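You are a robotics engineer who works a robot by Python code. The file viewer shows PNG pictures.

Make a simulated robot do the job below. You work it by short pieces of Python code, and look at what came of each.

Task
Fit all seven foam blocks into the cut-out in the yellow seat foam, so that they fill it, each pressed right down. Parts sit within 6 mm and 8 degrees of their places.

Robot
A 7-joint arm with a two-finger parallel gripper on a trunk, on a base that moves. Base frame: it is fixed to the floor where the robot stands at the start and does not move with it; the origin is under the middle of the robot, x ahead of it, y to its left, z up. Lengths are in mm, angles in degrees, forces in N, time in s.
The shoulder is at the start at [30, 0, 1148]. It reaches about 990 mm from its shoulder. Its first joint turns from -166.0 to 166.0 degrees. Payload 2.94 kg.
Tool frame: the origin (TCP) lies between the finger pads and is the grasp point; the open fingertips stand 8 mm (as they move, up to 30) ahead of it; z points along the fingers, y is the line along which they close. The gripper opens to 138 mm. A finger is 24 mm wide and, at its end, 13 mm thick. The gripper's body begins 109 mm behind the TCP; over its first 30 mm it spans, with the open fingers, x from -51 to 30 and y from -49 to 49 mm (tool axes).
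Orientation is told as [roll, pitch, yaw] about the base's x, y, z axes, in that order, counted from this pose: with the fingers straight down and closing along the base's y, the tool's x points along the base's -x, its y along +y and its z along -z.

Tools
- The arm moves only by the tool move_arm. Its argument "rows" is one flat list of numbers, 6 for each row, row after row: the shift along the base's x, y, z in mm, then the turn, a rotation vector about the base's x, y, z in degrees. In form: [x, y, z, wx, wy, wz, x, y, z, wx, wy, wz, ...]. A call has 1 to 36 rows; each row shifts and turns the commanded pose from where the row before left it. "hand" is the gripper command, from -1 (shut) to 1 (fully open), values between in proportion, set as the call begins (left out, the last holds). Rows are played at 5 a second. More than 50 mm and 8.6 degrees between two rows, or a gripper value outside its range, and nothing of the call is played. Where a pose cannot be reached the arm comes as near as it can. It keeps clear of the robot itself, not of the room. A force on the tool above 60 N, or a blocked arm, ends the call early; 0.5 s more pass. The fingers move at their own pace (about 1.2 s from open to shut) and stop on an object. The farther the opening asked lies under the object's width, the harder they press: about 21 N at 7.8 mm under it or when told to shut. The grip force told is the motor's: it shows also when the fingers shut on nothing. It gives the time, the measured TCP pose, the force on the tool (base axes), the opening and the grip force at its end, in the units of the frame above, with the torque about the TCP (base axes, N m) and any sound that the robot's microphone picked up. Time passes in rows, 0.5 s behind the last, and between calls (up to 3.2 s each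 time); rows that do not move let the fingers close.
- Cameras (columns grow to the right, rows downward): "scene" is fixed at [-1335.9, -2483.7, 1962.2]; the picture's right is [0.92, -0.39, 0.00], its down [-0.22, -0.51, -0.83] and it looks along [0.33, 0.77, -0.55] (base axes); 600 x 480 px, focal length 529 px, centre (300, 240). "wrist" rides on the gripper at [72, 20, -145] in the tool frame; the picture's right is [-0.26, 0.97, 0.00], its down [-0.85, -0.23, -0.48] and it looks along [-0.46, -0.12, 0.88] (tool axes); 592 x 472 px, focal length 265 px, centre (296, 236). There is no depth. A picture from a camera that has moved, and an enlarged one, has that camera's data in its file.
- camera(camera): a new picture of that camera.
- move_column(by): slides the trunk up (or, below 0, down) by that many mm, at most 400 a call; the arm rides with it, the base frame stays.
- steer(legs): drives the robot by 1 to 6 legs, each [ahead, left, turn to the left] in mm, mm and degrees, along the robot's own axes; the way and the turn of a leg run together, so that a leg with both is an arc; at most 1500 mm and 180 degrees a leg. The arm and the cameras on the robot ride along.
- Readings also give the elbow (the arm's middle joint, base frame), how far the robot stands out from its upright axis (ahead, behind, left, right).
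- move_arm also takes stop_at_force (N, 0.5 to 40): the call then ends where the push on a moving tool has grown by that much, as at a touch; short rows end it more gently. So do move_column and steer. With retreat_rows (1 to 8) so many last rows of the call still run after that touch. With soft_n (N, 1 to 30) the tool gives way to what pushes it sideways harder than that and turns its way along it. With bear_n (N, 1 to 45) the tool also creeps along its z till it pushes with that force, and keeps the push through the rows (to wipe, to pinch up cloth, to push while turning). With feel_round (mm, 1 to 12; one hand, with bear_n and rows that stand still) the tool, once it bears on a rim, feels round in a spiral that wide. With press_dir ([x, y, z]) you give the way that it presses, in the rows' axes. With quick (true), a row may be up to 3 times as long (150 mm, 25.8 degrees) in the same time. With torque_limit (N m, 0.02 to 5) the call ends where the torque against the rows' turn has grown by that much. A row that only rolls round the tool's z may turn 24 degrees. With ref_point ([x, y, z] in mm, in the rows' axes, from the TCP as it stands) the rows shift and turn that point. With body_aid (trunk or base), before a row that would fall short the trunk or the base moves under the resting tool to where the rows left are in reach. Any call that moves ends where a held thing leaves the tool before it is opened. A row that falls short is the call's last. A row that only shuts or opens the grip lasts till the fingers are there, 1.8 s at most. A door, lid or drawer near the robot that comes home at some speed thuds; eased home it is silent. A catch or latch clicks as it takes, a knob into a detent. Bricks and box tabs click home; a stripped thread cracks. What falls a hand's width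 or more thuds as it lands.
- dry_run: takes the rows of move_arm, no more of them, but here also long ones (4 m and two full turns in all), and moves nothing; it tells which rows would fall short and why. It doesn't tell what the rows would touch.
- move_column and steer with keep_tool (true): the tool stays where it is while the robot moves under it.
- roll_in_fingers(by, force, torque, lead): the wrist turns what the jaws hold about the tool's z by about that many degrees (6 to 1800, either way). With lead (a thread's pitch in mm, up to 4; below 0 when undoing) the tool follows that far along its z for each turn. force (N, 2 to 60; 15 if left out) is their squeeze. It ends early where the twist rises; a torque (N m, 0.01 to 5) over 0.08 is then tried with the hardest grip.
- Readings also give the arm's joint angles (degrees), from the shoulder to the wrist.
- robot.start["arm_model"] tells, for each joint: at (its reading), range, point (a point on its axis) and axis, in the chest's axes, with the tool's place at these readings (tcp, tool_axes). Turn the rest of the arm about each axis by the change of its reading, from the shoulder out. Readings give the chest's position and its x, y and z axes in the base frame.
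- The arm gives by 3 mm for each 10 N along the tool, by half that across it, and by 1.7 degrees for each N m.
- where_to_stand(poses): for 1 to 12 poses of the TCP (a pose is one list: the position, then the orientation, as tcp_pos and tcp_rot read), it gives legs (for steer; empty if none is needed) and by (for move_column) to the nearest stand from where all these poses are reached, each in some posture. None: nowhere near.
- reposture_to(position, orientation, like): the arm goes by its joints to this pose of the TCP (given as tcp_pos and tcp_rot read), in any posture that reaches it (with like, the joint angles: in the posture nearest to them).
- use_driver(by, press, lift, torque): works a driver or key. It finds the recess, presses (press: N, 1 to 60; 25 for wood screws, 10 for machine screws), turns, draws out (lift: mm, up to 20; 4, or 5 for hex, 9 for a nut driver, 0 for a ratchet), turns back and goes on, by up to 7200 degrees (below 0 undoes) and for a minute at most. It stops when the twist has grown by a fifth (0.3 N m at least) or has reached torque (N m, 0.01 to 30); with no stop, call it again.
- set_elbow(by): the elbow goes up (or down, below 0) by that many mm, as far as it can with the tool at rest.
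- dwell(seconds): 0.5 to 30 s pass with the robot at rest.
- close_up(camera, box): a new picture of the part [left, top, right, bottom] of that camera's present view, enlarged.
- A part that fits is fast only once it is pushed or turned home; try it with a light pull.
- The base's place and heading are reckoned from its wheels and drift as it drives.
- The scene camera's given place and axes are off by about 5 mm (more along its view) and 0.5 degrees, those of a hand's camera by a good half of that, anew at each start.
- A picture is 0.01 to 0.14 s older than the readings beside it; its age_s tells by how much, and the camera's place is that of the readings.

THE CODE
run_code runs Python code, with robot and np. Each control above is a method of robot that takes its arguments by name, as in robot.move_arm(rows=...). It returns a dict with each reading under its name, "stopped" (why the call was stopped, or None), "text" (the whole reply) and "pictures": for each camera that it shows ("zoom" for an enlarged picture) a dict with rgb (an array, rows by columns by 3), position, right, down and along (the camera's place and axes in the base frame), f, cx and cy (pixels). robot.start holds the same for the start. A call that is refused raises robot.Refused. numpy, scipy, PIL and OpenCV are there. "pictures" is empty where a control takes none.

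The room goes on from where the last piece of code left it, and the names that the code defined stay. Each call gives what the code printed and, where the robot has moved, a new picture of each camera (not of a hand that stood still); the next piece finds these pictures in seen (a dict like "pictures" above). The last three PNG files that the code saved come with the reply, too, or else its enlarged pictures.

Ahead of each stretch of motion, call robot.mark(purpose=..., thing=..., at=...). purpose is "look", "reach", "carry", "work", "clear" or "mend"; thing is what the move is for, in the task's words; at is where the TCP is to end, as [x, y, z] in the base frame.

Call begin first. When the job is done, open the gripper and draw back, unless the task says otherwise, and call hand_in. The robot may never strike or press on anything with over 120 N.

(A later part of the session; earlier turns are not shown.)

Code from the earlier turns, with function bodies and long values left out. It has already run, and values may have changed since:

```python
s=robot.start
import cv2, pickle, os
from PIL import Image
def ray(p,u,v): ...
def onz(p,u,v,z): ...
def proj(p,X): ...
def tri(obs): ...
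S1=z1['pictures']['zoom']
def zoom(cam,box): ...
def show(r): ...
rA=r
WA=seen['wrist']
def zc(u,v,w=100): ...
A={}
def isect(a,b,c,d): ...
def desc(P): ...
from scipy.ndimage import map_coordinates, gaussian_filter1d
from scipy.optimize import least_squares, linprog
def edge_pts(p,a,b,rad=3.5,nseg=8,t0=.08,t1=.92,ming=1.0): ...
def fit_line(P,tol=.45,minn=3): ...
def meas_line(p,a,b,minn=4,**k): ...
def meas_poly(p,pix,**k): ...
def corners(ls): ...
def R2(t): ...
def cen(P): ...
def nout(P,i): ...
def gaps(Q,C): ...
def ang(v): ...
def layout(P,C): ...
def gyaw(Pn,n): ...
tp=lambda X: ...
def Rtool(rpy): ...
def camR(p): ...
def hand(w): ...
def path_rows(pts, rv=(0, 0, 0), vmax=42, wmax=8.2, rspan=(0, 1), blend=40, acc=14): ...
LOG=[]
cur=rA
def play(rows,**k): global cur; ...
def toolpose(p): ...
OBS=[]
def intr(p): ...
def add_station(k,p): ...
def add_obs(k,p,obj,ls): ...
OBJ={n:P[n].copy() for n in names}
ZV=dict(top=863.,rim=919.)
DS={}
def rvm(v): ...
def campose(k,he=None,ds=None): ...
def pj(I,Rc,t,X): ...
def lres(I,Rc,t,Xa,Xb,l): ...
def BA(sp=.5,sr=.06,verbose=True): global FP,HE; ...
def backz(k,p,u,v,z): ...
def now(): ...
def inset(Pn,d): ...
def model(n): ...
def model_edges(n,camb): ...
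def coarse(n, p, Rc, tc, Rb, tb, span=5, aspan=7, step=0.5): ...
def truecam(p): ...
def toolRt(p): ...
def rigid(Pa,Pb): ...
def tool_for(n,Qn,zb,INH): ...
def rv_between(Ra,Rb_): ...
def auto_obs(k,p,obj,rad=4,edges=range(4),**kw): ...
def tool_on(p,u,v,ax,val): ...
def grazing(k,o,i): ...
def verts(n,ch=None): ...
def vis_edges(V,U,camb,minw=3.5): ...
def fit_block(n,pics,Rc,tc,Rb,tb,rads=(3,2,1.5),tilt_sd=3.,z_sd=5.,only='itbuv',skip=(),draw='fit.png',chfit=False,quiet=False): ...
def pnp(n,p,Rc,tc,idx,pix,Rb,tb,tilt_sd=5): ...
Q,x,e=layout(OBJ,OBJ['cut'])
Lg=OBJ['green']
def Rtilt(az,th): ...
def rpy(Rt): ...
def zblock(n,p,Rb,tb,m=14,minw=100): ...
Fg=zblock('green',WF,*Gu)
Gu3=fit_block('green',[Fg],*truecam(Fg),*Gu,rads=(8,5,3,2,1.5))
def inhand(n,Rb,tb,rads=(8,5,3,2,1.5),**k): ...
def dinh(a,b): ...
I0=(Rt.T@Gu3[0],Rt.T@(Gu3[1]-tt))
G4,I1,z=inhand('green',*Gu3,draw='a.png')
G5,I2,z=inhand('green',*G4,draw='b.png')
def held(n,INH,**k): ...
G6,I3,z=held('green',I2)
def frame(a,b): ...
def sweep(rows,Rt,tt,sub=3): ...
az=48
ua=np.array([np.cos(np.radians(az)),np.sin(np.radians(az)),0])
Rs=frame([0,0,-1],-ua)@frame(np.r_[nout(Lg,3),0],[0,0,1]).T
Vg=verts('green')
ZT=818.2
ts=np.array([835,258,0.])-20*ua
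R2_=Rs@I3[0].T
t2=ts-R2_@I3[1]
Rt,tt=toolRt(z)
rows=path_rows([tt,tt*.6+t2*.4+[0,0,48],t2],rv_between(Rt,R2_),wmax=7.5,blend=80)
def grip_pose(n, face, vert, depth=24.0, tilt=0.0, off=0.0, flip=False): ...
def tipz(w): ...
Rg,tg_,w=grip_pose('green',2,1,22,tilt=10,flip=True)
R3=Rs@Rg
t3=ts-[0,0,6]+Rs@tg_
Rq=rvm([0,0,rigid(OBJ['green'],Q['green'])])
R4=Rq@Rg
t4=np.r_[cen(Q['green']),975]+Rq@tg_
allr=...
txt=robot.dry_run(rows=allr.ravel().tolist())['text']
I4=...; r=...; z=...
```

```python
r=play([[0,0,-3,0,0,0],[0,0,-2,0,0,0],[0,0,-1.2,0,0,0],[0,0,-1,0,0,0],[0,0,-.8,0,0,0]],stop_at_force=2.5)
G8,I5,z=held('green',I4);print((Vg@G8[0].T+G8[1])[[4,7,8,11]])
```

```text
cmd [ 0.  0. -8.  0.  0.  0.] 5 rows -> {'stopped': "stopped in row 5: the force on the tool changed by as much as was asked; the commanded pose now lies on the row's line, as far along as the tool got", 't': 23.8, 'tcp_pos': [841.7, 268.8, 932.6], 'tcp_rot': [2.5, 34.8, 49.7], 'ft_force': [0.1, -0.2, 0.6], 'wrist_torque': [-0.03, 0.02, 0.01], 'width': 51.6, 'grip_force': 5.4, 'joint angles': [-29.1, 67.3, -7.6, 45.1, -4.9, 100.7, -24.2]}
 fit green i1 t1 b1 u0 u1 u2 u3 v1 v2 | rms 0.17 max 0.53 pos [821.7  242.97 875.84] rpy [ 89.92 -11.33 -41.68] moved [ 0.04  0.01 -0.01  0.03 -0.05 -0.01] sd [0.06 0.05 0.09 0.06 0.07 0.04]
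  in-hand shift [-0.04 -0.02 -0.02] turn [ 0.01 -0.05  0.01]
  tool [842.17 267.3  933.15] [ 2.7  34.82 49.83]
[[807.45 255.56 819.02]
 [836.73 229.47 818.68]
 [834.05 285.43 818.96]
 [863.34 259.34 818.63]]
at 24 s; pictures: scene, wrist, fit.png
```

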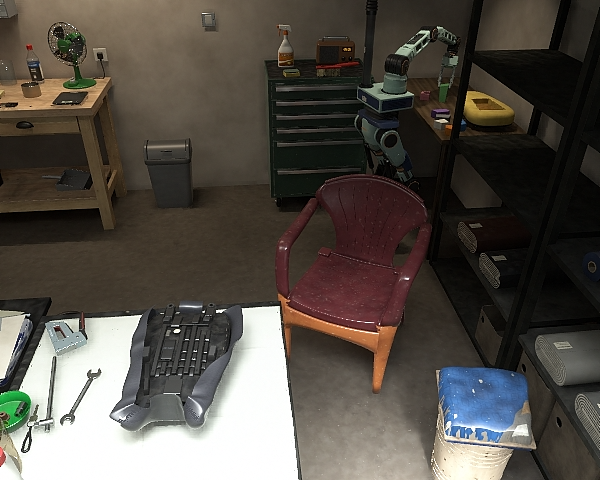

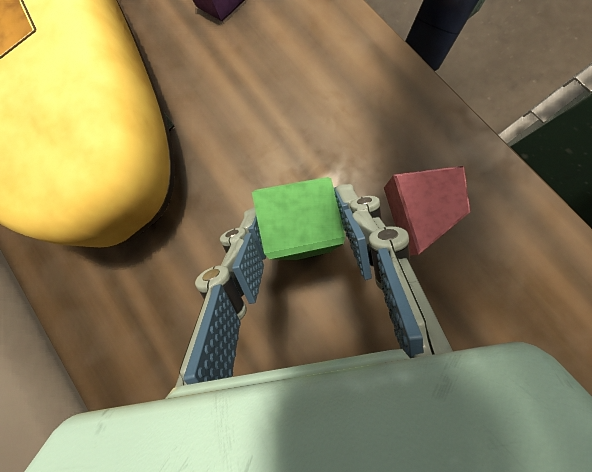

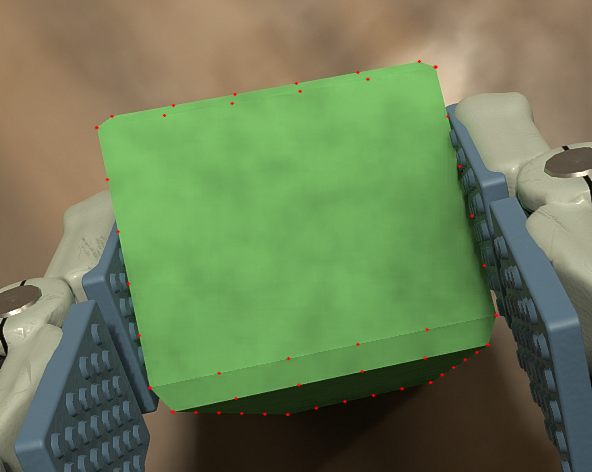

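```python
Rs2=G8[0];ts2=G8[1]
Rg,tg_,w=grip_pose('green',2,1,22,tilt=10,flip=True)
R3=Rs2@Rg;t3=ts2+Rs2@tg_;pre3=t3-R3[:,2]*28
Rt,tt=toolRt(z);rv=rv_between(Rt,R3);pv=tt+Rt[:,2]*14
N=18;v=np.minimum(1,np.minimum(np.arange(N)+.7,N-np.arange(N)-.3)*.36);q=np.r_[0,np.cumsum(v)]/v.sum()
pts=[]
for k,qq in enumerate(q):
    Rk=rvm(rv*qq)@Rt;back=14+40*min(1,k/4);pts.append(pv-Rk[:,2]*back)
pts=np.array(pts);pts+=q[:,None]*(pre3-pts[-1])
rows=np.hstack([np.diff(pts,axis=0),np.diff(q)[:,None]*rv]);print(np.linalg.norm(rows[:,3:],axis=1).max(),pre3)
txt=robot.dry_run(rows=np.vstack([rows,np.r_[t3-pre3,0,0,0]]).ravel().tolist())['text'];print(txt)
if txt.startswith('every'):
    robot.mark(purpose='mend',thing='green foam block',at=t3.tolist())
    r=play([[0]*6],hand=hand(76))
    r=play(rows);print(r['elbow']);G9,I6,z=inhand('green',*G8,rads=(12,8,5,3,2,1.5));print(toolpose(z),rpy(R3))
```

```text
7.323253453373157 [797.19 217.25 928.63]
every row is in reach
cmd [0. 0. 0. 0. 0. 0.] 1 rows -> {'stopped': None, 't': 24.4, 'tcp_pos': [841.6, 268.9, 932.6], 'tcp_rot': [2.5, 34.8, 49.7], 'ft_force': [0.6, -0.2, 0.7], 'wrist_torque': [-0.02, -0.01, 0.0], 'width': 75.7, 'grip_force': 0.1, 'joint angles': [-29.1, 67.3, -7.6, 45.1, -4.9, 100.7, -24.2]}
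cmd [-44.98 -50.06  -4.52  85.65 -76.27  -4.5 ] 18 rows -> {'stopped': 'stopped in row 16: the arm was blocked; the commanded pose is now the measured one', 't': 28.1, 'tcp_pos': [801.7, 221.7, 944.3], 'tcp_rot': [5.0, -62.0, 43.7], 'ft_force': [-0.6, -0.8, 0.2], 'wrist_torque': [0.04, 0.0, -0.01], 'width': 75.7, 'grip_force': 0.1, 'joint angles': [71.5, 82.7, 71.3, 138.3, 25.5, -19.1, -115.1]}
[483.7, -254.0, 1185.0]
 fit green i0 i1 i2 t0 t1 b1 | rms 0.09 max 0.25 pos [817.54 240.71 875.5 ] rpy [ 89.8  -11.86 -41.64] moved [-4.16 -2.26 -0.34 -0.44 -0.32  0.01] sd [0.19 0.21 0.05 0.13 0.15 0.79]
(array([800.95, 222.43, 941.77]), array([  4.78, -61.98,  44.01])) [ 12.86 -79.67  35.65]
at 28 s; pictures: scene, wrist, fit.png
```

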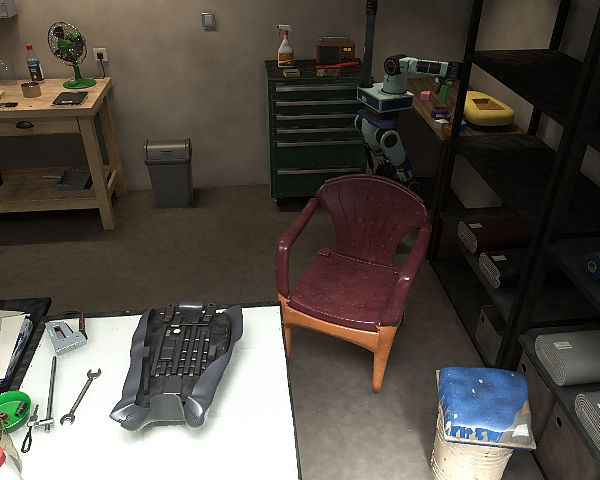

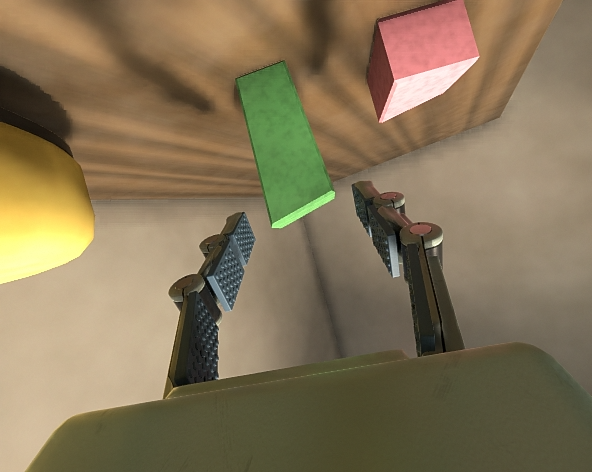

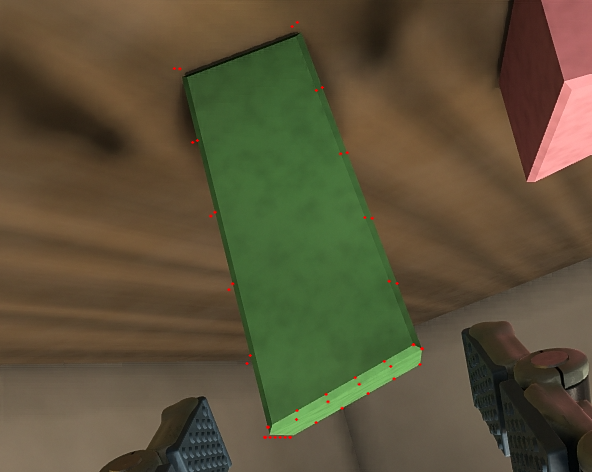

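```python
print(r['text'])
S8=zoom('scene',[400,40,500,120]);S9=zoom('scene',[410,60,530,156])
Image.fromarray(S8['rgb']).point(lambda v:255*(v/255)**.7).save('a.png')
Image.fromarray(np.hstack([S9['rgb'],np.clip(np.abs(S9['rgb'].astype(int)-S1['rgb'])*4,0,255).astype(np.uint8)])).save('b.png')
```

```text
t: 28.1
tcp_pos: [801.7, 221.7, 944.3]
tcp_rot: [5.0, -62.0, 43.7]
ft_force: [-0.6, -0.8, 0.2]
wrist_torque: [0.04, 0.0, -0.01]
width: 75.7
grip_force: 0.1
joint angles: [71.5, 82.7, 71.3, 138.3, 25.5, -19.1, -115.1]
elbow: [483.7, -254.0, 1185.0]
joints allow a turn about the tool's z of: [340.0, -170.0]
the forearm leant on something, up to 32 N
trunk travel left (down, up): [-369.0, 85.0]
robot x, y, heading: [310.7, 75.5, -0.2]
stands out: [549.0, 283.0, 283.0, 397.0]
chest position: [310.1, 77.6, 1148.3]
chest axes: [[1.0, 0.0008, -0.0004], [-0.0008, 1.0, -0.0013], [0.0004, 0.0013, 1.0]]
stops so far: 1
stopped in row 16: the arm was blocked; the commanded pose is now the measured one
at 28 s; pictures: a.png, b.png
```

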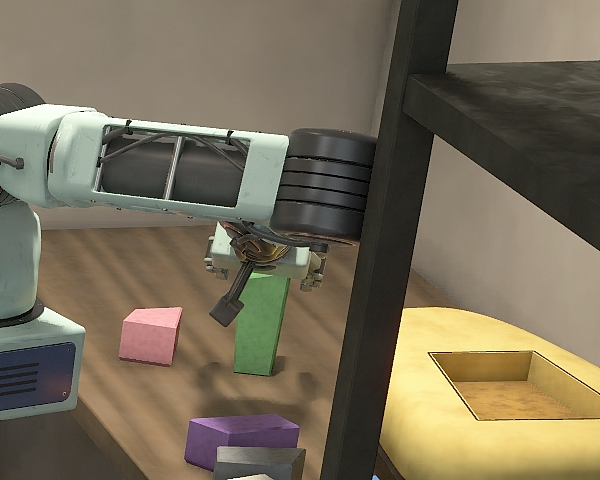

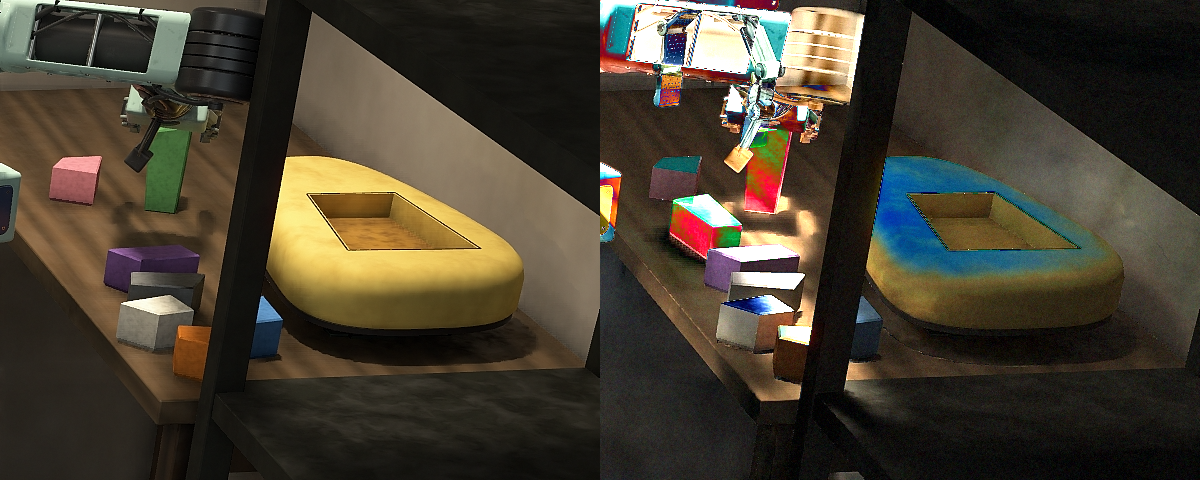

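```python
robot.mark(purpose='mend',thing='green foam block',at=[801.7,221.7,944.3])
r=robot.set_elbow(by=250);print(r['text'])
G9,I6,z=inhand('green',*G8,rads=(5,3,2,1.5));print(toolpose(z))
```

```text
t: 30.7
tcp_pos: [802.2, 221.6, 943.2]
tcp_rot: [5.5, -62.0, 43.4]
ft_force: [-0.1, -0.5, -0.4]
wrist_torque: [-0.03, 0.02, 0.0]
width: 75.7
grip_force: 0.0
joint angles: [33.8, 41.1, 28.1, 138.2, -57.8, -44.4, -4.0]
elbow: [565.6, -57.4, 1396.0]
out of reach, approached as far as the arm can: row 1
the forearm leant on something, up to 11 N
trunk travel left (down, up): [-369.0, 85.0]
robot x, y, heading: [310.6, 75.4, -0.2]
stands out: [549.0, 283.0, 283.0, 283.0]
chest position: [310.2, 77.0, 1147.8]
chest axes: [[1.0, 0.0006, 0.0], [-0.0006, 1.0, 0.0003], [0.0, -0.0003, 1.0]]
stops so far: 1
 fit green i0 i1 i2 t0 t1 t2 b1 v2 | rms 0.09 max 0.18 pos [822.99 244.45 875.23] rpy [ 89.91 -11.94 -41.91] moved [ 1.3   1.48 -0.61 -0.42 -0.45 -0.23] sd [0.17 0.17 0.04 0.07 0.08 0.36]
(array([802.37, 220.6 , 942.32]), array([  5.08, -61.87,  43.77]))
at 31 s; pictures: scene, wrist, fit.png
```

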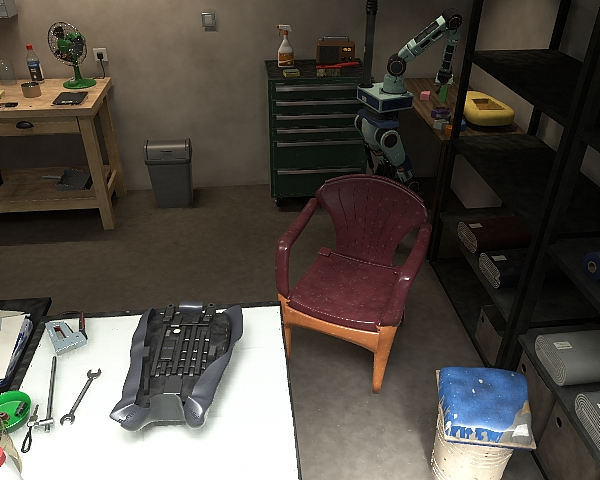

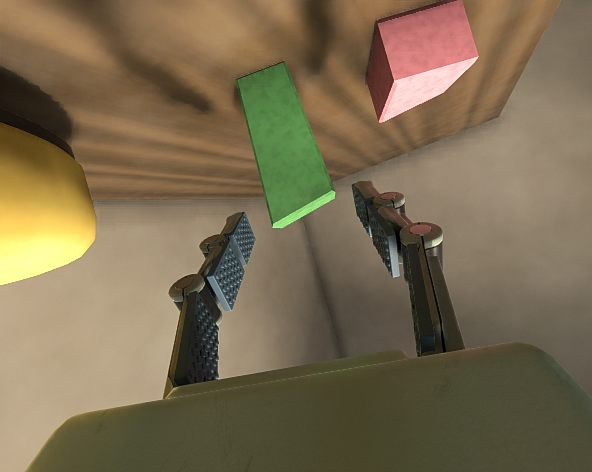

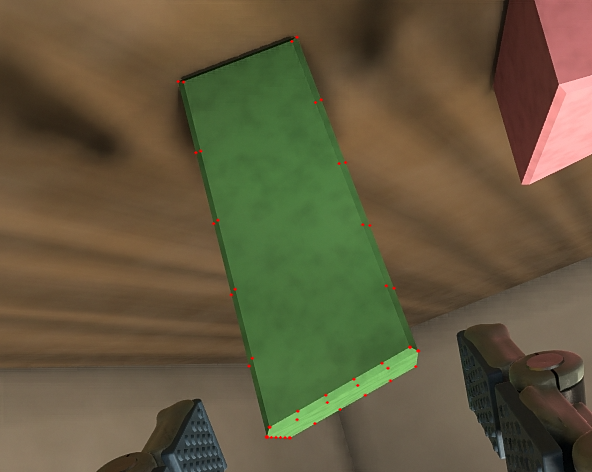

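```python
AM=s['arm_model'];QAT=np.array(AM['at']);APT=np.array(AM['point']);AAX=np.array(AM['axis']);AAX/=np.linalg.norm(AAX,axis=1)[:,None];QR=np.array(AM['range'])
CHEST=np.array([310.7,76.1,1147.3])
def fk(q):
    Rm=np.eye(3);t=CHEST.copy();ps=[];ax=[]
    for j in range(7):
        p=Rm@APT[j]+t;a=Rm@AAX[j];ps.append(p);ax.append(a);Rj=rvm(a*(q[j]-QAT[j]));Rm=Rj@Rm;t=Rj@(t-p)+p
    return Rm@np.array(AM['tool_axes']).T,Rm@np.array(AM['tcp'])+t,np.array(ps),np.array(ax)
def simik(q,rows,Wq=np.ones(7),pull=0.,sub=2):
    q=np.array(q,float);Rt,tt,_,_=fk(q);out=[]
    for Rd,td in sweep(np.array(rows,float),Rt,tt,sub):
        for it in range(3):
            Rm,t,ps,ax=fk(q);J=np.vstack([np.cross(ax,t-ps).T/1000,ax.T*.3])
            e=np.r_[(td-t)/1000,np.radians(rv_between(Rm,Rd))*.3];Ji=(J/Wq).T@np.linalg.inv((J/Wq)@J.T+1e-6*np.eye(6))
            q+=np.degrees(Ji@e)+((np.eye(7)-Ji@J)@(QAT-q)*pull if it==0 else 0);q=np.clip(q,QR[:,0],QR[:,1])
        out.append(q.copy())
    return np.array(out)
rows_swing=rows.copy()
for pull in (0,.02,.1):
    qs=simik([-29.1,67.3,-7.6,45.1,-4.9,100.7,-24.2],rows_swing,pull=pull);print(pull,qs[28].round(0),fk(qs[28])[2][3])
qp=rA['joint angles']
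for sm,k,rr in LOG[:-1]:
    if np.abs(sm).max()>20 and not rr['stopped']: print(simik(qp,np.tile(sm/12,(12,1)))[-1].round(0),rr['joint angles'])
    qp=rr['joint angles']
```

```text
0 [  72.   84.   71.  138.   26.  -19. -117.] [ 482.34 -255.55 1174.41]
0.02 [  70.   80.   69.  138.   14.  -17. -102.] [ 490.14 -248.84 1200.86]
0.1 [ 67.  72.  65. 138. -10. -17. -74.] [ 503.77 -231.73 1244.44]
[ -0.  18.  16. 130.  -9.  33. -56.] [-1.6, 17.9, 15.3, 130.3, -8.7, 32.8, -56.2]
[ -4.  26.  12. 132. -13.  24. -53.] [-3.8, 25.9, 11.9, 131.3, -13.0, 23.7, -53.1]
[ 32.  70.  58. 106.  15.   0. -92.] [32.3, 70.6, 57.9, 105.7, 17.3, 0.7, -94.7]
[  36.   77.   56.  105.   12.    4. -100.] [36.4, 77.4, 56.4, 105.3, 11.7, 3.4, -99.2]
[ 37.  74.  57. 107.  13.   4. -97.] [36.5, 73.6, 57.2, 106.5, 12.8, 4.2, -97.0]
[-30.  67.  -9.  46.  -4. 101. -24.] [-29.0, 66.8, -7.7, 45.2, -5.0, 101.2, -24.4]
at 31 s; pictures: none, as the robot has not moved
```

```python
HANDPTS=np.array([[x,y,z_] for x in(-53,32) for y in(-55,55) for z_ in(-109,-185)]+[[x,y,z_] for x in(60,102) for y in(0,44) for z_ in(-135,-175)],float)
def shelfdist(X):
    X=np.atleast_2d(X);l=X[:,0]*.26+X[:,1]*.965+177;d=535-(X[:,0]*.965-X[:,1]*.26)
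    return np.hypot(np.maximum(l,0),np.maximum(d,0))
def check(rows,q=None,dry=True):
    qs=simik(cur['joint angles'] if q is None else q,rows);m=np.full(4,1e9)
    for qq in qs:
        Rm,t,ps,_=fk(qq);arm=np.array([ps[3]+(ps[5]-ps[3])*k for k in(0,.33,.66,1)]);H=HANDPTS@Rm.T+t
        m=np.minimum(m,[shelfdist(arm).min()-60,shelfdist(H).min(),H[:,2].min()-ZT,1080-60-(arm[:,0]*.965-arm[:,1]*.26).max()])
    txt=robot.dry_run(rows=np.array(rows).ravel().tolist())['text'] if dry else 'every'
    print('  check: shelf arm %.0f hand %.0f, over table %.0f, wall %.0f'%tuple(m),'end q',qs[-1].round(0),'elbow',fk(qs[-1])[2][3].round(0),'max step',(2*np.abs(np.diff(qs,axis=0)).max()).round(1),txt[:120])
    return m[0]>25 and m[1]>10 and txt.startswith('every'),qs[-1]
Rs2,ts2=G9;ts2=(ts2+G8[1])/2
R3=Rs2@Rg;t3=ts2+Rs2@tg_;Rt,tt=toolRt(z)
rows=path_rows([tt,t3-R3[:,2]*20,t3],rv_between(Rt,R3),vmax=20,acc=9,rspan=(0,.75))
ok,q3=check(rows)
rows_b=path_rows([t3,t3+[0,0,70],t4+[-25,80,45],t4],rv_between(R3,R4),rspan=(.08,.85),blend=60);check(rows_b,q3,dry=False)
if ok:
    robot.mark(purpose='mend',thing='green foam block',at=t3.tolist())
    r=play(rows);print(r['elbow']);G10,I7,z=inhand('green',*G9,rads=(8,5,3,2,1.5));print('v1 in tool',(Vg@I7[0].T+I7[1])[[5,9,6,10]])
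```

```text
check: shelf arm -11 hand 412, over table 28, wall 409 end q [  80.  111.   65.  133.    5.  -13. -124.] elbow [ 430. -243. 1002.] max step 10.2 every row is in reach
  check: shelf arm -13 hand 274, over table 33, wall 64 end q [  41.   66.   63.   57.  130.  -91. -145.] elbow [ 615. -120. 1278.] max step 25.7 every
at 31 s; pictures: scene, wrist
```

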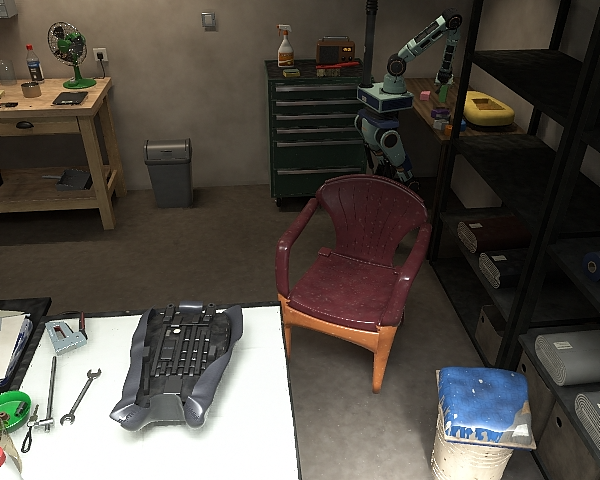

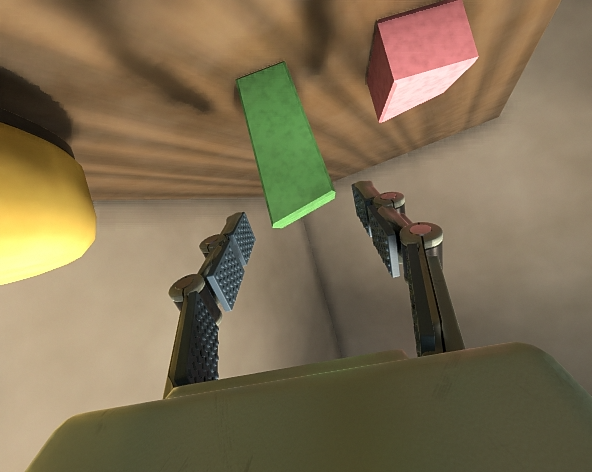

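```python
cur=r;print(cur['joint angles'])
ok,q3=check(rows,dry=False)
for via,rs in [([t3+[0,0,70],t4+[-25,80,45]],(.08,.85)),([t3+[0,0,100],t4+[-25,80,65]],(.2,.95))]:
    rows_b=path_rows([t3,*via,t4],rv_between(R3,R4),rspan=rs,blend=60);check(rows_b,q3,dry=False);print(simik(q3,rows_b)[1::4].round(0))
```

```text
[33.8, 41.1, 28.1, 138.2, -57.8, -44.4, -4.0]
  check: shelf arm 180 hand 411, over table 28, wall 395 end q [ 35.  61.  26. 133. -61. -64. -19.] elbow [ 621.  -99. 1293.] max step 7.5 every
  check: shelf arm 183 hand 274, over table 33, wall 64 end q [  -5.   60.  -46.   57. -142.  -86.  172.] elbow [ 665.   77. 1308.] max step 45.7 every
[[  35.   60.   27.  134.  -61.  -64.  -18.]
 [  37.   46.   31.  139.  -54.  -57.   -8.]
 [  41.   32.   35.  139.  -51.  -41.   12.]
 [  46.   25.   42.  135.  -60.  -22.   36.]
 [  32.   19.   27.  126. -111.  -17.  103.]
 [  10.   19.    4.  114. -148.  -29.  151.]
 [   2.   26.   -7.   99. -162.  -47.  172.]
 [  -7.   39.  -25.   80. -158.  -68.  172.]
 [  -7.   55.  -42.   62. -146.  -84.  172.]
 [  -5.   60.  -46.   57. -142.  -86.  172.]]
  check: shelf arm 183 hand 276, over table 33, wall 64 end q [  -3.   58.  -41.   57. -146.  -85.  172.] elbow [ 661.   69. 1315.] max step 30.5 every
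[[  35.   60.   27.  134.  -61.  -64.  -18.]
 [  38.   48.   31.  138.  -60.  -61.  -11.]
 [  43.   33.   34.  139.  -61.  -49.   11.]
 [  46.   24.   36.  135.  -69.  -34.   37.]
 [  46.   19.   37.  127. -100.  -21.   82.]
 [  27.   18.   18.  116. -141.  -28.  135.]
 [  15.   23.    5.  102. -161.  -43.  164.]
 [   5.   33.  -11.   85. -164.  -61.  172.]
 [  -2.   50.  -30.   64. -155.  -80.  172.]
 [  -3.   58.  -41.   57. -146.  -85.  172.]]
at 31 s; pictures: none, as the robot has not moved
```

```python
def rows_from(fn,vmax=38,wmax=7.5,a=.35):
    u=np.linspace(0,1,120);Ps=[fn(x) for x in u]
    c=np.r_[0,np.cumsum([max(np.linalg.norm(Ps[i+1][1]-Ps[i][1])/vmax,np.linalg.norm(rv_between(Ps[i][0],Ps[i+1][0]))/wmax)+1e-9 for i in range(len(u)-1)])];n=1
    while True:
        k=np.arange(n);v=np.minimum(1,np.minimum(k+.7,n-k-.3)*a)
        if v.sum()>=c[-1]: break
        n+=1
    Ps=[fn(x) for x in np.interp(np.r_[0,np.cumsum(v)]/v.sum()*c[-1],c,u)]
    return np.array([np.r_[Ps[i+1][1]-Ps[i][1],rv_between(Ps[i][0],Ps[i+1][0])] for i in range(n)])
def bez(Ps,u):
    Ps=np.array(Ps,float)
    while len(Ps)>1: Ps=Ps[:-1]*(1-u)+Ps[1:]*u
    return Ps[0]
def ss_(u,a,b): x=np.clip((u-a)/(b-a),0,1);return x*x*(3-2*x)
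def flipcarry(R3,t3,R4,t4,y1,yb,ta):
    yaw=np.degrees(ang(R4[:,1])-ang(R3[:,1]));yaw=(yaw+180)%360-180;rest=rv_between(R3,rvm([0,0,-yaw])@R4)
    def fn(u):
        yy=y1*ss_(u,0.01,yb)+(yaw-y1)*ss_(u,.3,.92)
        return rvm([0,0,yy])@rvm(rest*ss_(u,ta,.88))@R3,bez([t3,t3+[0,0,130],t4+[0,10,130],t4],u)
    return rows_from(fn)
for y1 in(-20,-25,-30,-35):
  for yb,ta in((.2,.03),(.25,.1)):
    rb=flipcarry(R3,t3,R4,t4,y1,yb,ta);print(y1,yb,ta,len(rb),end='');check(rb,q3,dry=False)
```

```text
-20 0.2 0.03 21  check: shelf arm 183 hand 273, over table 32, wall 64 end q [ 35.  60.  45.  57. -34.  85.  28.] elbow [ 618.  -91. 1309.] max step 16.4 every
-20 0.25 0.1 21  check: shelf arm 176 hand 273, over table 32, wall 64 end q [ 36.  60.  48.  57. -37.  86.  29.] elbow [ 617.  -95. 1305.] max step 16.0 every
-25 0.2 0.03 21  check: shelf arm 183 hand 273, over table 32, wall 64 end q [ 29.  56.  30.  57. -22.  82.  23.] elbow [ 623.  -63. 1325.] max step 18.1 every
-25 0.25 0.1 21  check: shelf arm 183 hand 273, over table 32, wall 64 end q [ 30.  56.  32.  57. -24.  82.  23.] elbow [ 622.  -67. 1324.] max step 17.2 every
-30 0.2 0.03 21  check: shelf arm 183 hand 273, over table 32, wall 64 end q [20. 53.  9. 57. -5. 80. 14.] elbow [ 632.  -23. 1337.] max step 19.7 every
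-30 0.25 0.1 21  check: shelf arm 183 hand 273, over table 32, wall 64 end q [20. 53. 10. 57. -6. 80. 15.] elbow [ 632.  -25. 1337.] max step 19.0 every
-35 0.2 0.03 22  check: shelf arm 183 hand 273, over table 32, wall 64 end q [  3.  55. -26.  57.  22.  82.   1.] elbow [ 652.   42. 1329.] max step 49.4 every
-35 0.25 0.1 22  check: shelf arm 183 hand 273, over table 32, wall 64 end q [  4.  55. -24.  57.  21.  82.   1.] elbow [ 651.   40. 1330.] max step 50.5 every
at 31 s; pictures: none, as the robot has not moved
```

```python
print('wall d',[round(float(backz('A',WA,u,v,ZT)@[.965,-.26,0])) for u,v in[(400,316),(580,321)]])
ok,q3=check(rows)
if ok:
    robot.mark(purpose='mend',thing='green foam block',at=t3.tolist())
    r=play(rows);print(r['elbow']);G10,I7,z=inhand('green',*G9,rads=(8,5,3,2,1.5));print('v1 in tool',(Vg@I7[0].T+I7[1])[[5,9,6,10]])
```

```text
wall d [1041, 1055]
  check: shelf arm 180 hand 411, over table 28, wall 395 end q [ 35.  61.  26. 133. -61. -64. -19.] elbow [ 621.  -99. 1293.] max step 7.5 every row is in reach
cmd [ 13.26  18.47 -18.91  12.89 -12.49  -0.82] 5 rows -> {'stopped': None, 't': 32.1, 'tcp_pos': [814.6, 239.9, 924.1], 'tcp_rot': [10.6, -79.8, 37.5], 'ft_force': [0.1, -0.1, 0.8], 'wrist_torque': [0.03, -0.02, -0.01], 'width': 75.7, 'grip_force': 0.1, 'joint angles': [34.5, 61.4, 26.0, 132.5, -61.0, -64.1, -18.6]}
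[621.2, -99.6, 1292.4]
 fit green i2 i3 t0 t1 t3 | rms 0.19 max 0.28 pos [824.   245.23 875.02] rpy [ 89.99 -11.86 -41.53] moved [ 1.01  0.78 -0.21  0.11  0.01  0.4 ] sd [0.1  0.11 0.15 0.35 0.36 0.35]
v1 in tool [[  1.38  24.59  10.63]
 [ -5.5   24.81  50.04]
 [-12.16 -26.94   8.56]
 [-19.03 -26.72  47.97]]
at 32 s; pictures: scene, wrist, fit.png
```

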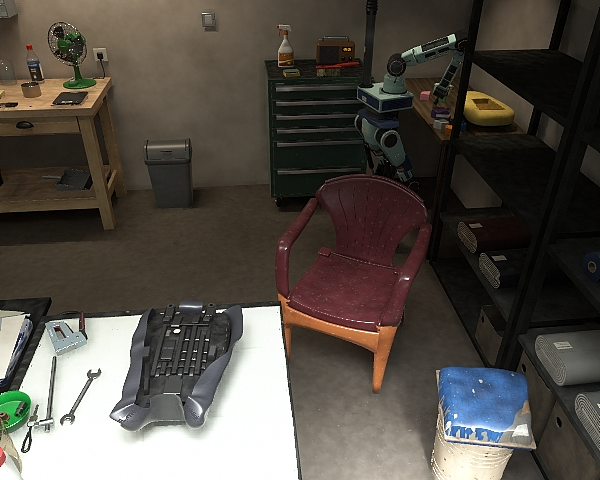

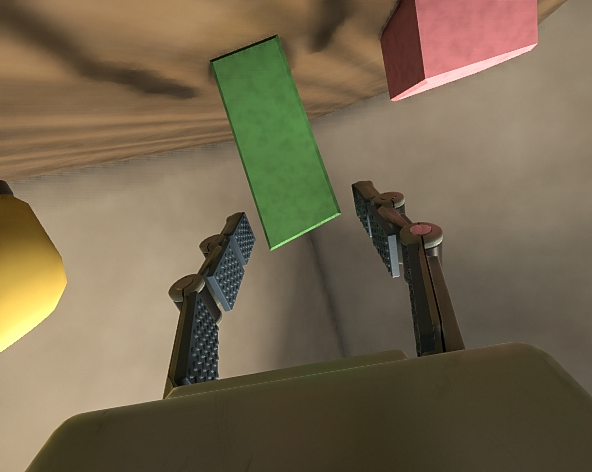

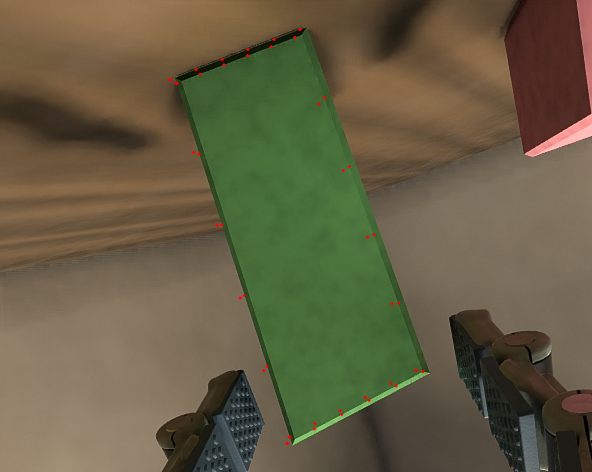

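```python
def coarse(n,p,Rc,tc,Rb,tb,span=4.5,aspan=3,step=.3,zs=(-1.5,0,1.5),only='itbuv',astep=.5):
    im=cv2.GaussianBlur(p['rgb'].astype(np.float32),(0,0),1.0);Gx=cv2.Sobel(im,-1,1,0);Gy=cv2.Sobel(im,-1,0,1)
    V=verts(n);U=pj(intr(p),Rc,tc,V@Rb.T+tb);E=[e for e in vis_edges(V,U,Rb.T@(tc-tb),1.5) if e[0][0] in only];ss=np.linspace(.05,.95,14)[:,None]
    Gs=[]
    for nm,a,b,w in E:
        e=(U[b]-U[a])/np.linalg.norm(U[b]-U[a]);Gs.append(np.log1p(np.linalg.norm(Gx*e[1]-Gy*e[0],axis=2)/8))
    gx=np.arange(-span,span+.01,step);Dd=np.stack(np.meshgrid(gx,gx,zs),-1).reshape(-1,1,3)@Rb.T;best=None
    for an in np.arange(-aspan,aspan+.01,astep):
        Rq=Rb@rvm([0,0,an]);sc=0
        for (nm,a,b,w),G in zip(E,Gs):
            Uq=pj(intr(p),Rc,tc,(V[a]+(V[b]-V[a])*ss)@Rq.T+tb+Dd).astype(np.float32)-.5
            sc=sc+cv2.remap(G.astype(np.float32),Uq[...,0],Uq[...,1],cv2.INTER_LINEAR).sum(1)
        k=sc.argmax()
        if best is None or sc[k]>best[0]: best=(sc[k],Rq,tb+Dd[k,0])
    return best[1],best[2]
def locate(n,z,cam,Rb,tb,span=4.5,aspan=3,only='itbuv',**k):
    G=coarse(n,z,*cam,Rb,tb,span=span,aspan=aspan,only=only);return fit_block(n,[z],*cam,*G,rads=(2.5,2,1.5,1.2),only=only,**k)
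def inhand(n,Rb,tb,**k):
    k.pop('rads',None)
    p=robot.camera(camera='wrist')['pictures']['wrist'];z=zblock(n,p,Rb,tb)
    Rb,tb=locate(n,z,truecam(z),Rb,tb,**k);Rt,tt=toolRt(z);return (Rb,tb),(Rt.T@Rb,Rt.T@(tb-tt)),z
G10,I7,z=inhand('green',*G9,draw=None);print('v1 in tool',(Vg@I7[0].T+I7[1])[[5,9,6,10]])
r=play([[0]*6],hand=hand(47));G11,I8,z=held('green',I7);print((Vg@I8[0].T+I8[1])[[5,9,6,10]])
```

```text
fit green i0 i1 i2 i3 t0 t1 t2 t3 | rms 0.11 max 0.20 pos [821.34 245.2  875.63] rpy [ 90.01 -11.85 -41.49] moved [-0.47 -0.32  0.13  0.14  0.    0.44] sd [0.07 0.07 0.08 0.18 0.2  0.28]
v1 in tool [[  1.14  26.56   8.72]
 [ -5.75  26.82  48.12]
 [-12.39 -24.97   6.69]
 [-19.28 -24.72  46.09]]
cmd [0. 0. 0. 0. 0. 0.] 1 rows -> {'stopped': None, 't': 32.8, 'tcp_pos': [814.7, 239.8, 924.1], 'tcp_rot': [10.5, -80.0, 37.6], 'ft_force': [-0.3, 0.1, 0.5], 'wrist_torque': [0.04, -0.03, -0.04], 'width': 51.9, 'grip_force': 9.2, 'joint angles': [34.5, 61.4, 26.0, 132.5, -61.0, -64.1, -18.7]}
 fit green i0 i1 i2 i3 t0 t1 t2 t3 | rms 0.09 max 0.21 pos [821.68 244.68 876.07] rpy [ 90.07 -11.27 -41.52] moved [-0.18 -0.04 -0.03  0.1   0.05 -0.01] sd [0.07 0.07 0.08 0.18 0.2  0.27]
  in-hand shift [-0.37 -0.41 -0.21] turn [-0.1  -0.04  0.59]
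  tool [814.94 239.38 923.18] [  9.84 -79.95  38.45]
[[  0.48  25.68   8.43]
 [ -6.44  25.93  47.82]
 [-12.51 -26.     6.47]
 [-19.43 -25.75  45.87]]
at 33 s; pictures: scene, wrist, fit.png
```

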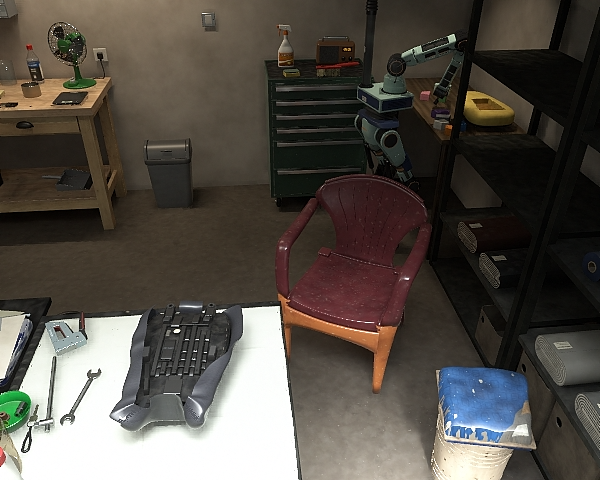

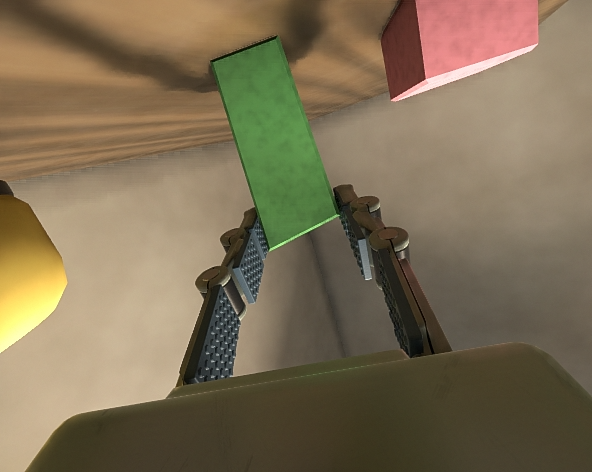

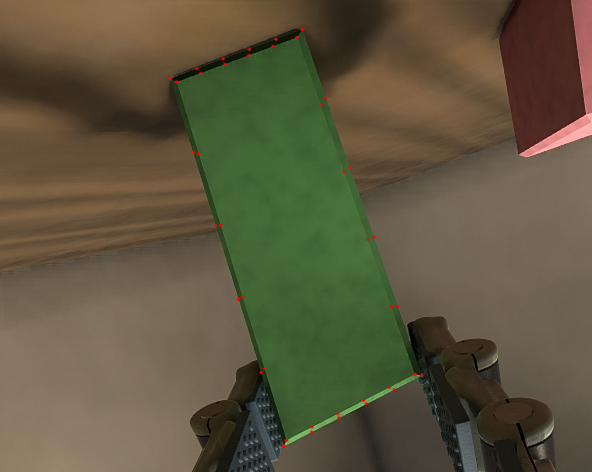

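```python
CUT=OBJ['cut'];axw=(CUT[0]+CUT[3]-CUT[1]-CUT[2]);axw/=np.linalg.norm(axw)
R4,t4=tool_for('green',Q['green']+3*axw,ZV['rim']+44+10,I8);Rt,tt=toolRt(z)
rows=flipcarry(Rt,tt,R4,t4,-27,.22,.05);ok,q4=check(rows)
for a,b in sweep(rows,Rt,tt,1):
    X=(Vg@I8[0].T+I8[1])@a.T+b;print(X[X[:,2].argmin()].round(0),'ymin',X[:,1].min().round(0),end=' | ')
low=min(X[:,2].min() for X in[(Vg@I8[0].T+I8[1])@a.T+b for a,b in sweep(rows,Rt,tt)] if X[:,1].min()<150);print('lowest over seat',low)
if ok and low>925:
    robot.mark(purpose='carry',thing='green foam block',at=(t4-[0,0,30]).tolist())
    r=play(rows);print(r['elbow']);G12,I9,z=held('green',I8)
```

```text
check: shelf arm 183 hand 273, over table 32, wall 62 end q [ 26.  55.  23.  57. -17.  81.  19.] elbow [ 627.  -50. 1329.] max step 18.2 would fall short: row 5 (row 5: joint 4 at its end (1 is at the shoulder); short by 9.0 mm and 4.0 degrees; another post
[837. 231. 828.] ymin 227.0 | [866. 254. 843.] ymin 222.0 | [868. 241. 856.] ymin 214.0 | [869. 225. 867.] ymin 204.0 | [867. 205. 879.] ymin 190.0 | [861. 179. 893.] ymin 164.0 | [855. 152. 905.] ymin 138.0 | [852. 129. 915.] ymin 113.0 | [844. 104. 924.] ymin 91.0 | [837.  82. 933.] ymin 71.0 | [830.  62. 941.] ymin 54.0 | [823.  45. 950.] ymin 39.0 | [816.  30. 958.] ymin 26.0 | [811.  16. 966.] ymin 9.0 | [811.  40. 973.] ymin -11.0 | [812.  29. 979.] ymin -31.0 | [816.  18. 982.] ymin -51.0 | [823.   4. 979.] ymin -74.0 | [917. -95. 958.] ymin -98.0 | [ 919. -102.  937.] ymin -105.0 | [ 919. -104.  928.] ymin -107.0 | lowest over seat 900.771453373024
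at 33 s; pictures: scene, wrist
```

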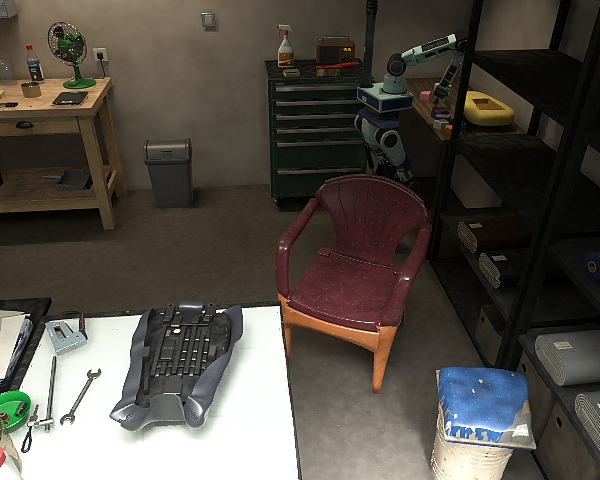

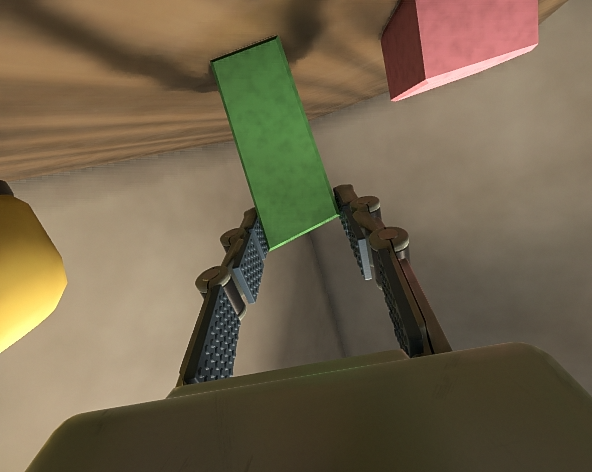

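```python
def flipcarry(R3,t3,R4,t4,y1,yb,ta):
    yaw=np.degrees(ang(R4[:,1])-ang(R3[:,1]));yaw=(yaw+180)%360-180;rest=rv_between(R3,rvm([0,0,-yaw])@R4)
    def fn(u):
        yy=y1*ss_(u,0.01,yb)+(yaw-y1)*ss_(u,.35,.92)
        return rvm([0,0,yy])@rvm(rest*ss_(u,ta,.88))@R3,bez([t3,t3+[45,10,100],t3+[70,10,160],t4+[0,10,100],t4],u)
    return rows_from(fn)
rows=flipcarry(Rt,tt,R4,t4,-26,.22,.04);ok,q4=check(rows)
low=min(X[:,2].min() for X in[(Vg@I8[0].T+I8[1])@a.T+b for a,b in sweep(rows,Rt,tt)] if X[:,1].min()<150);print('lowest over seat',low)
if ok and low>925 and q4[5]>0:
    robot.mark(purpose='carry',thing='green foam block',at=(t4-[0,0,30]).tolist())
    r=play(rows);print(r['elbow']);G12,I9,z=held('green',I8)
```

```text
check: shelf arm 184 hand 273, over table 32, wall 62 end q [14. 53. -2. 57.  3. 80.  9.] elbow [ 639.   -2. 1336.] max step 17.1 every row is in reach
lowest over seat 927.9236157280097
cmd [ 106.61 -317.64   57.49  -19.42   85.05  -72.79] 22 rows -> {'stopped': None, 't': 37.6, 'tcp_pos': [921.5, -78.4, 979.2], 'tcp_rot': [-0.5, 10.2, -25.8], 'ft_force': [0.4, 0.2, 0.0], 'wrist_torque': [0.03, -0.02, -0.03], 'width': 51.9, 'grip_force': 8.7, 'joint angles': [14.5, 53.3, -2.1, 56.9, 3.0, 80.0, 9.1]}
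[638.9, 0.5, 1335.9]
 fit green i0 i1 i2 i3 t0 t1 t2 t3 | rms 0.12 max 0.23 pos [876.67 -60.3  971.28] rpy [  -0.35   -0.13 -102.62] moved [-0.03 -0.04 -0.39 -0.09  0.18  0.05] sd [0.07 0.05 0.09 0.27 0.28 0.05]
  in-hand shift [-0.06 -0.05  0.39] turn [ 0.17  0.12 -0.02]
  tool [920.41 -77.99 979.88] [ -0.41  10.16 -25.71]
at 38 s; pictures: scene, wrist, fit.png
```

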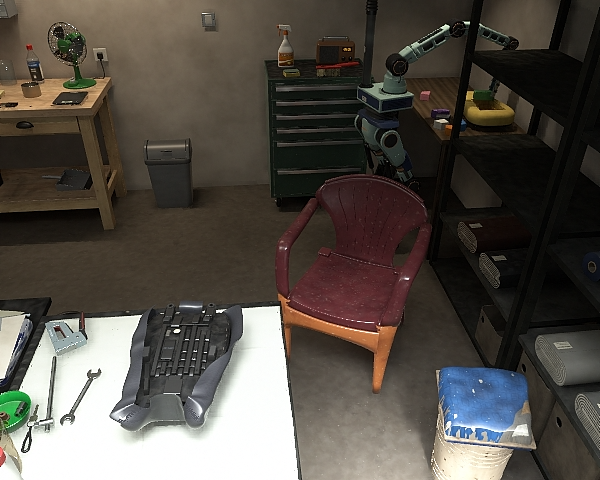

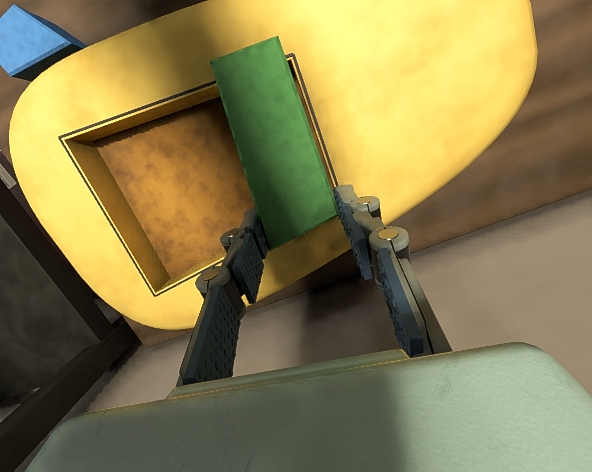

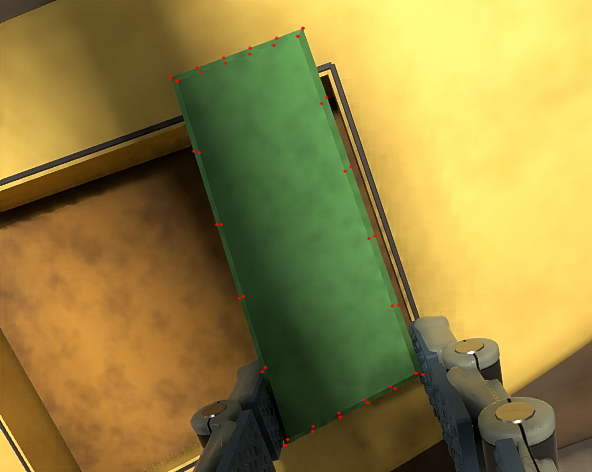

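```python
def cut_pics(p,w=150):
    U=pj(intr(p),*truecam(p),np.c_[OBJ['cut'],[ZV['rim']]*4]);cs=[]
    pts=np.vstack([U[i]+(U[(i+1)%4]-U[i])*np.linspace(0,1,12)[:,None] for i in range(4)]);pts=pts[(pts[:,0]>0)&(pts[:,0]<592)&(pts[:,1]>0)&(pts[:,1]<360)]
    hw=np.array([w,w*472/592])/2-8
    while len(pts)>2 and len(cs)<6:
        cand=[(a+b)/2 for a in pts for b in pts];cov=[(np.abs(pts-c)<hw).all(1) for c in cand];k=int(np.argmax([c.sum() for c in cov]))
        q=pts[cov[k]];cs.append((q.min(0)+q.max(0))/2);pts=pts[~cov[k]]
    return [zc(*c,w) for c in cs]
def rim_points(p,Rc,tc,i,step=5.):
    # across the rim: hole | yellow strip | dark line | yellow foam
    Cc=OBJ['cut'];a,b=Cc[i],Cc[(i+1)%4];L=np.linalg.norm(b-a);e=(b-a)/L;n=nout(Cc,i);im=p['rgb'].astype(float);Y=im[...,0]*.5+im[...,1]*.5
    ss=np.arange(-4,8,.05);out=[]
    for t0 in np.arange(3,L-3-step,step):
        X=a+np.linspace(t0,t0+step,20)[:,None,None]*e+ss[None,:,None]*n;U=pj(intr(p),Rc,tc,np.dstack([X,np.full(X.shape[:2],ZV['rim'])]))
        if U.min()<1 or U[...,0].max()>591 or U[...,1].max()>471: continue
        pr=map_coordinates(Y,[U[...,1]-.5,U[...,0]-.5],order=1).mean(0);g=gaussian_filter1d(pr,2.5,order=1)
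        pb=map_coordinates(im[...,2],[U[...,1]-.5,U[...,0]-.5],order=1).mean(0)
        sm=gaussian_filter1d(pr,4);sc=np.minimum(np.roll(sm,30),np.roll(sm,-30))/(sm+5);sc[(ss<-.2)|(ss>5)]=0;k=sc.argmax()
        if sc[k]<1.6 or pb[k+35]>.8*pr[k+35]: continue
        ko=k+np.argmax(g[k:k+32]);ki=k-32+np.argmin(g[k-32:k]);lo=max(ki-46,1);kr=lo+np.argmax(g[lo:ki-10])
        if not 1.1<ss[ko]-ss[ki]<2.6 or g[kr]<.06*g[ko] or kr==lo: continue
        sr=ss[kr]+.05*.5*(g[kr-1]-g[kr+1])/(g[kr-1]-2*g[kr]+g[kr+1]-1e-9)
        out.append([*pj(intr(p),Rc,tc,[*(a+(t0+step/2)*e+sr*n),ZV['rim']]),sr,ss[ki]-sr,ss[ko]-sr])
    return np.array(out).reshape(-1,5)
def loc_cut(pics,key=None,sr=.06):
    Rc,tc=truecam(pics[0]);ob=[]
    for p in pics:
        for i in range(4):
            pts=rim_points(p,Rc,tc,i);l=fit_line(pts[:,:2],minn=3)
            if l is not None: ob.append((p,i,l,len(pts),np.median(pts[:,2:],0).round(2).tolist()))
    X=np.c_[OBJ['cut'],[ZV['rim']]*4]
    o=least_squares(lambda x:np.r_[np.concatenate([lres(intr(p),rvm(x[3:])@Rc,tc+x[:3],X[i],X[(i+1)%4],l) for p,i,l,_,_ in ob])/.3,x/[1,1,1,sr,sr,.1]],np.zeros(6),loss='soft_l1')
    print(' rim',[(b[1],b[3]) for b in ob],'res px rms %.2f max %.2f'%(np.std(o.fun[:-6])*.3,abs(o.fun[:-6]).max()*.3),'cam corr',o.x)
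    if key:
        add_station(key,pics[0]);DS[key]=o.x;OBS[:]=[b for b in OBS if not(b[0]==key and b[2]=='cut')]
        for p,i,l,_,_ in ob: OBS.append((key,intr(p),'cut',i,l))
    loc_cut.ob=ob
    return rvm(o.x[3:])@Rc,tc+o.x[:3]
WH=seen['wrist'];Hc=cut_pics(WH);cam=loc_cut(Hc,'H');print([(b[1],b[4]) for b in loc_cut.ob])
loc_cut([A['cutL'],A['cutR']],'A');print([(b[1],b[4]) for b in loc_cut.ob])
e=BA(sp=.7);Q,x,e=layout(OBJ,OBJ['cut']);print(x[-2:],e,desc(OBJ['cut']))
Image.fromarray(np.hstack([p['rgb'] for p in Hc[:3]])).save('a.png')
```

```text
rim [(0, 3), (1, 15), (2, 11), (3, 17), (0, 19), (3, 10), (1, 5)] res px rms 0.23 max 0.61 cam corr [ 2.72 -0.75 -1.01 -0.03  0.04 -0.03]
[(0, [2.92, 1.38, 3.58]), (1, [-0.06, 1.29, 3.48]), (2, [-2.27, 1.57, 3.67]), (3, [0.86, 1.49, 3.74]), (0, [2.88, 1.57, 3.67]), (3, [0.81, 1.54, 3.84]), (1, [-0.03, 1.32, 3.49])]
 rim [(0, 24), (2, 25), (3, 28), (0, 24), (1, 19), (2, 24)] res px rms 0.05 max 0.09 cam corr [-0.07  0.09  0.33 -0.02 -0.02  0.04]
[(0, [0.33, 1.51, 3.66]), (2, [-0.6, 1.55, 3.83]), (3, [0.01, 1.49, 3.59]), (0, [0.29, 1.38, 3.51]), (1, [-0.24, 1.3, 3.44]), (2, [-0.54, 1.44, 3.74])]
HE [-2.49 -0.99 -0.97 -0.02 -0.3  -0.1 ] sd [0.29 0.52 1.24 0.06 0.08 0.1 ] in tool [ 1.94 -2.05 -0.38] FP [11.83  0.16 26.8   7.3 ] Z {'top': np.float64(864.08), 'rim': np.float64(921.04)} [1.58 1.5 ] rms px 0.10 max 0.32
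  0 [ 0.89  1.66 -0.74 -0.    0.03  0.23]
  A [-0.17  0.78  0.19 -0.04 -0.02  0.04]
  B [-0.22 -0.04  0.21 -0.02  0.02 -0.06]
  D [-0.19 -0.4   0.47  0.05 -0.01  0.02]
  H [ 0.59 -0.32 -0.17 -0.01 -0.    0.  ]
[1.11 0.6 ] 0.02822769377749578 ('L', array([190.8, 103.5, 194. , 147.6]), 'ang', array([85.7, 95. , 98.1, 81.1]), 'area', -23983)
at 38 s; pictures: a.png
```

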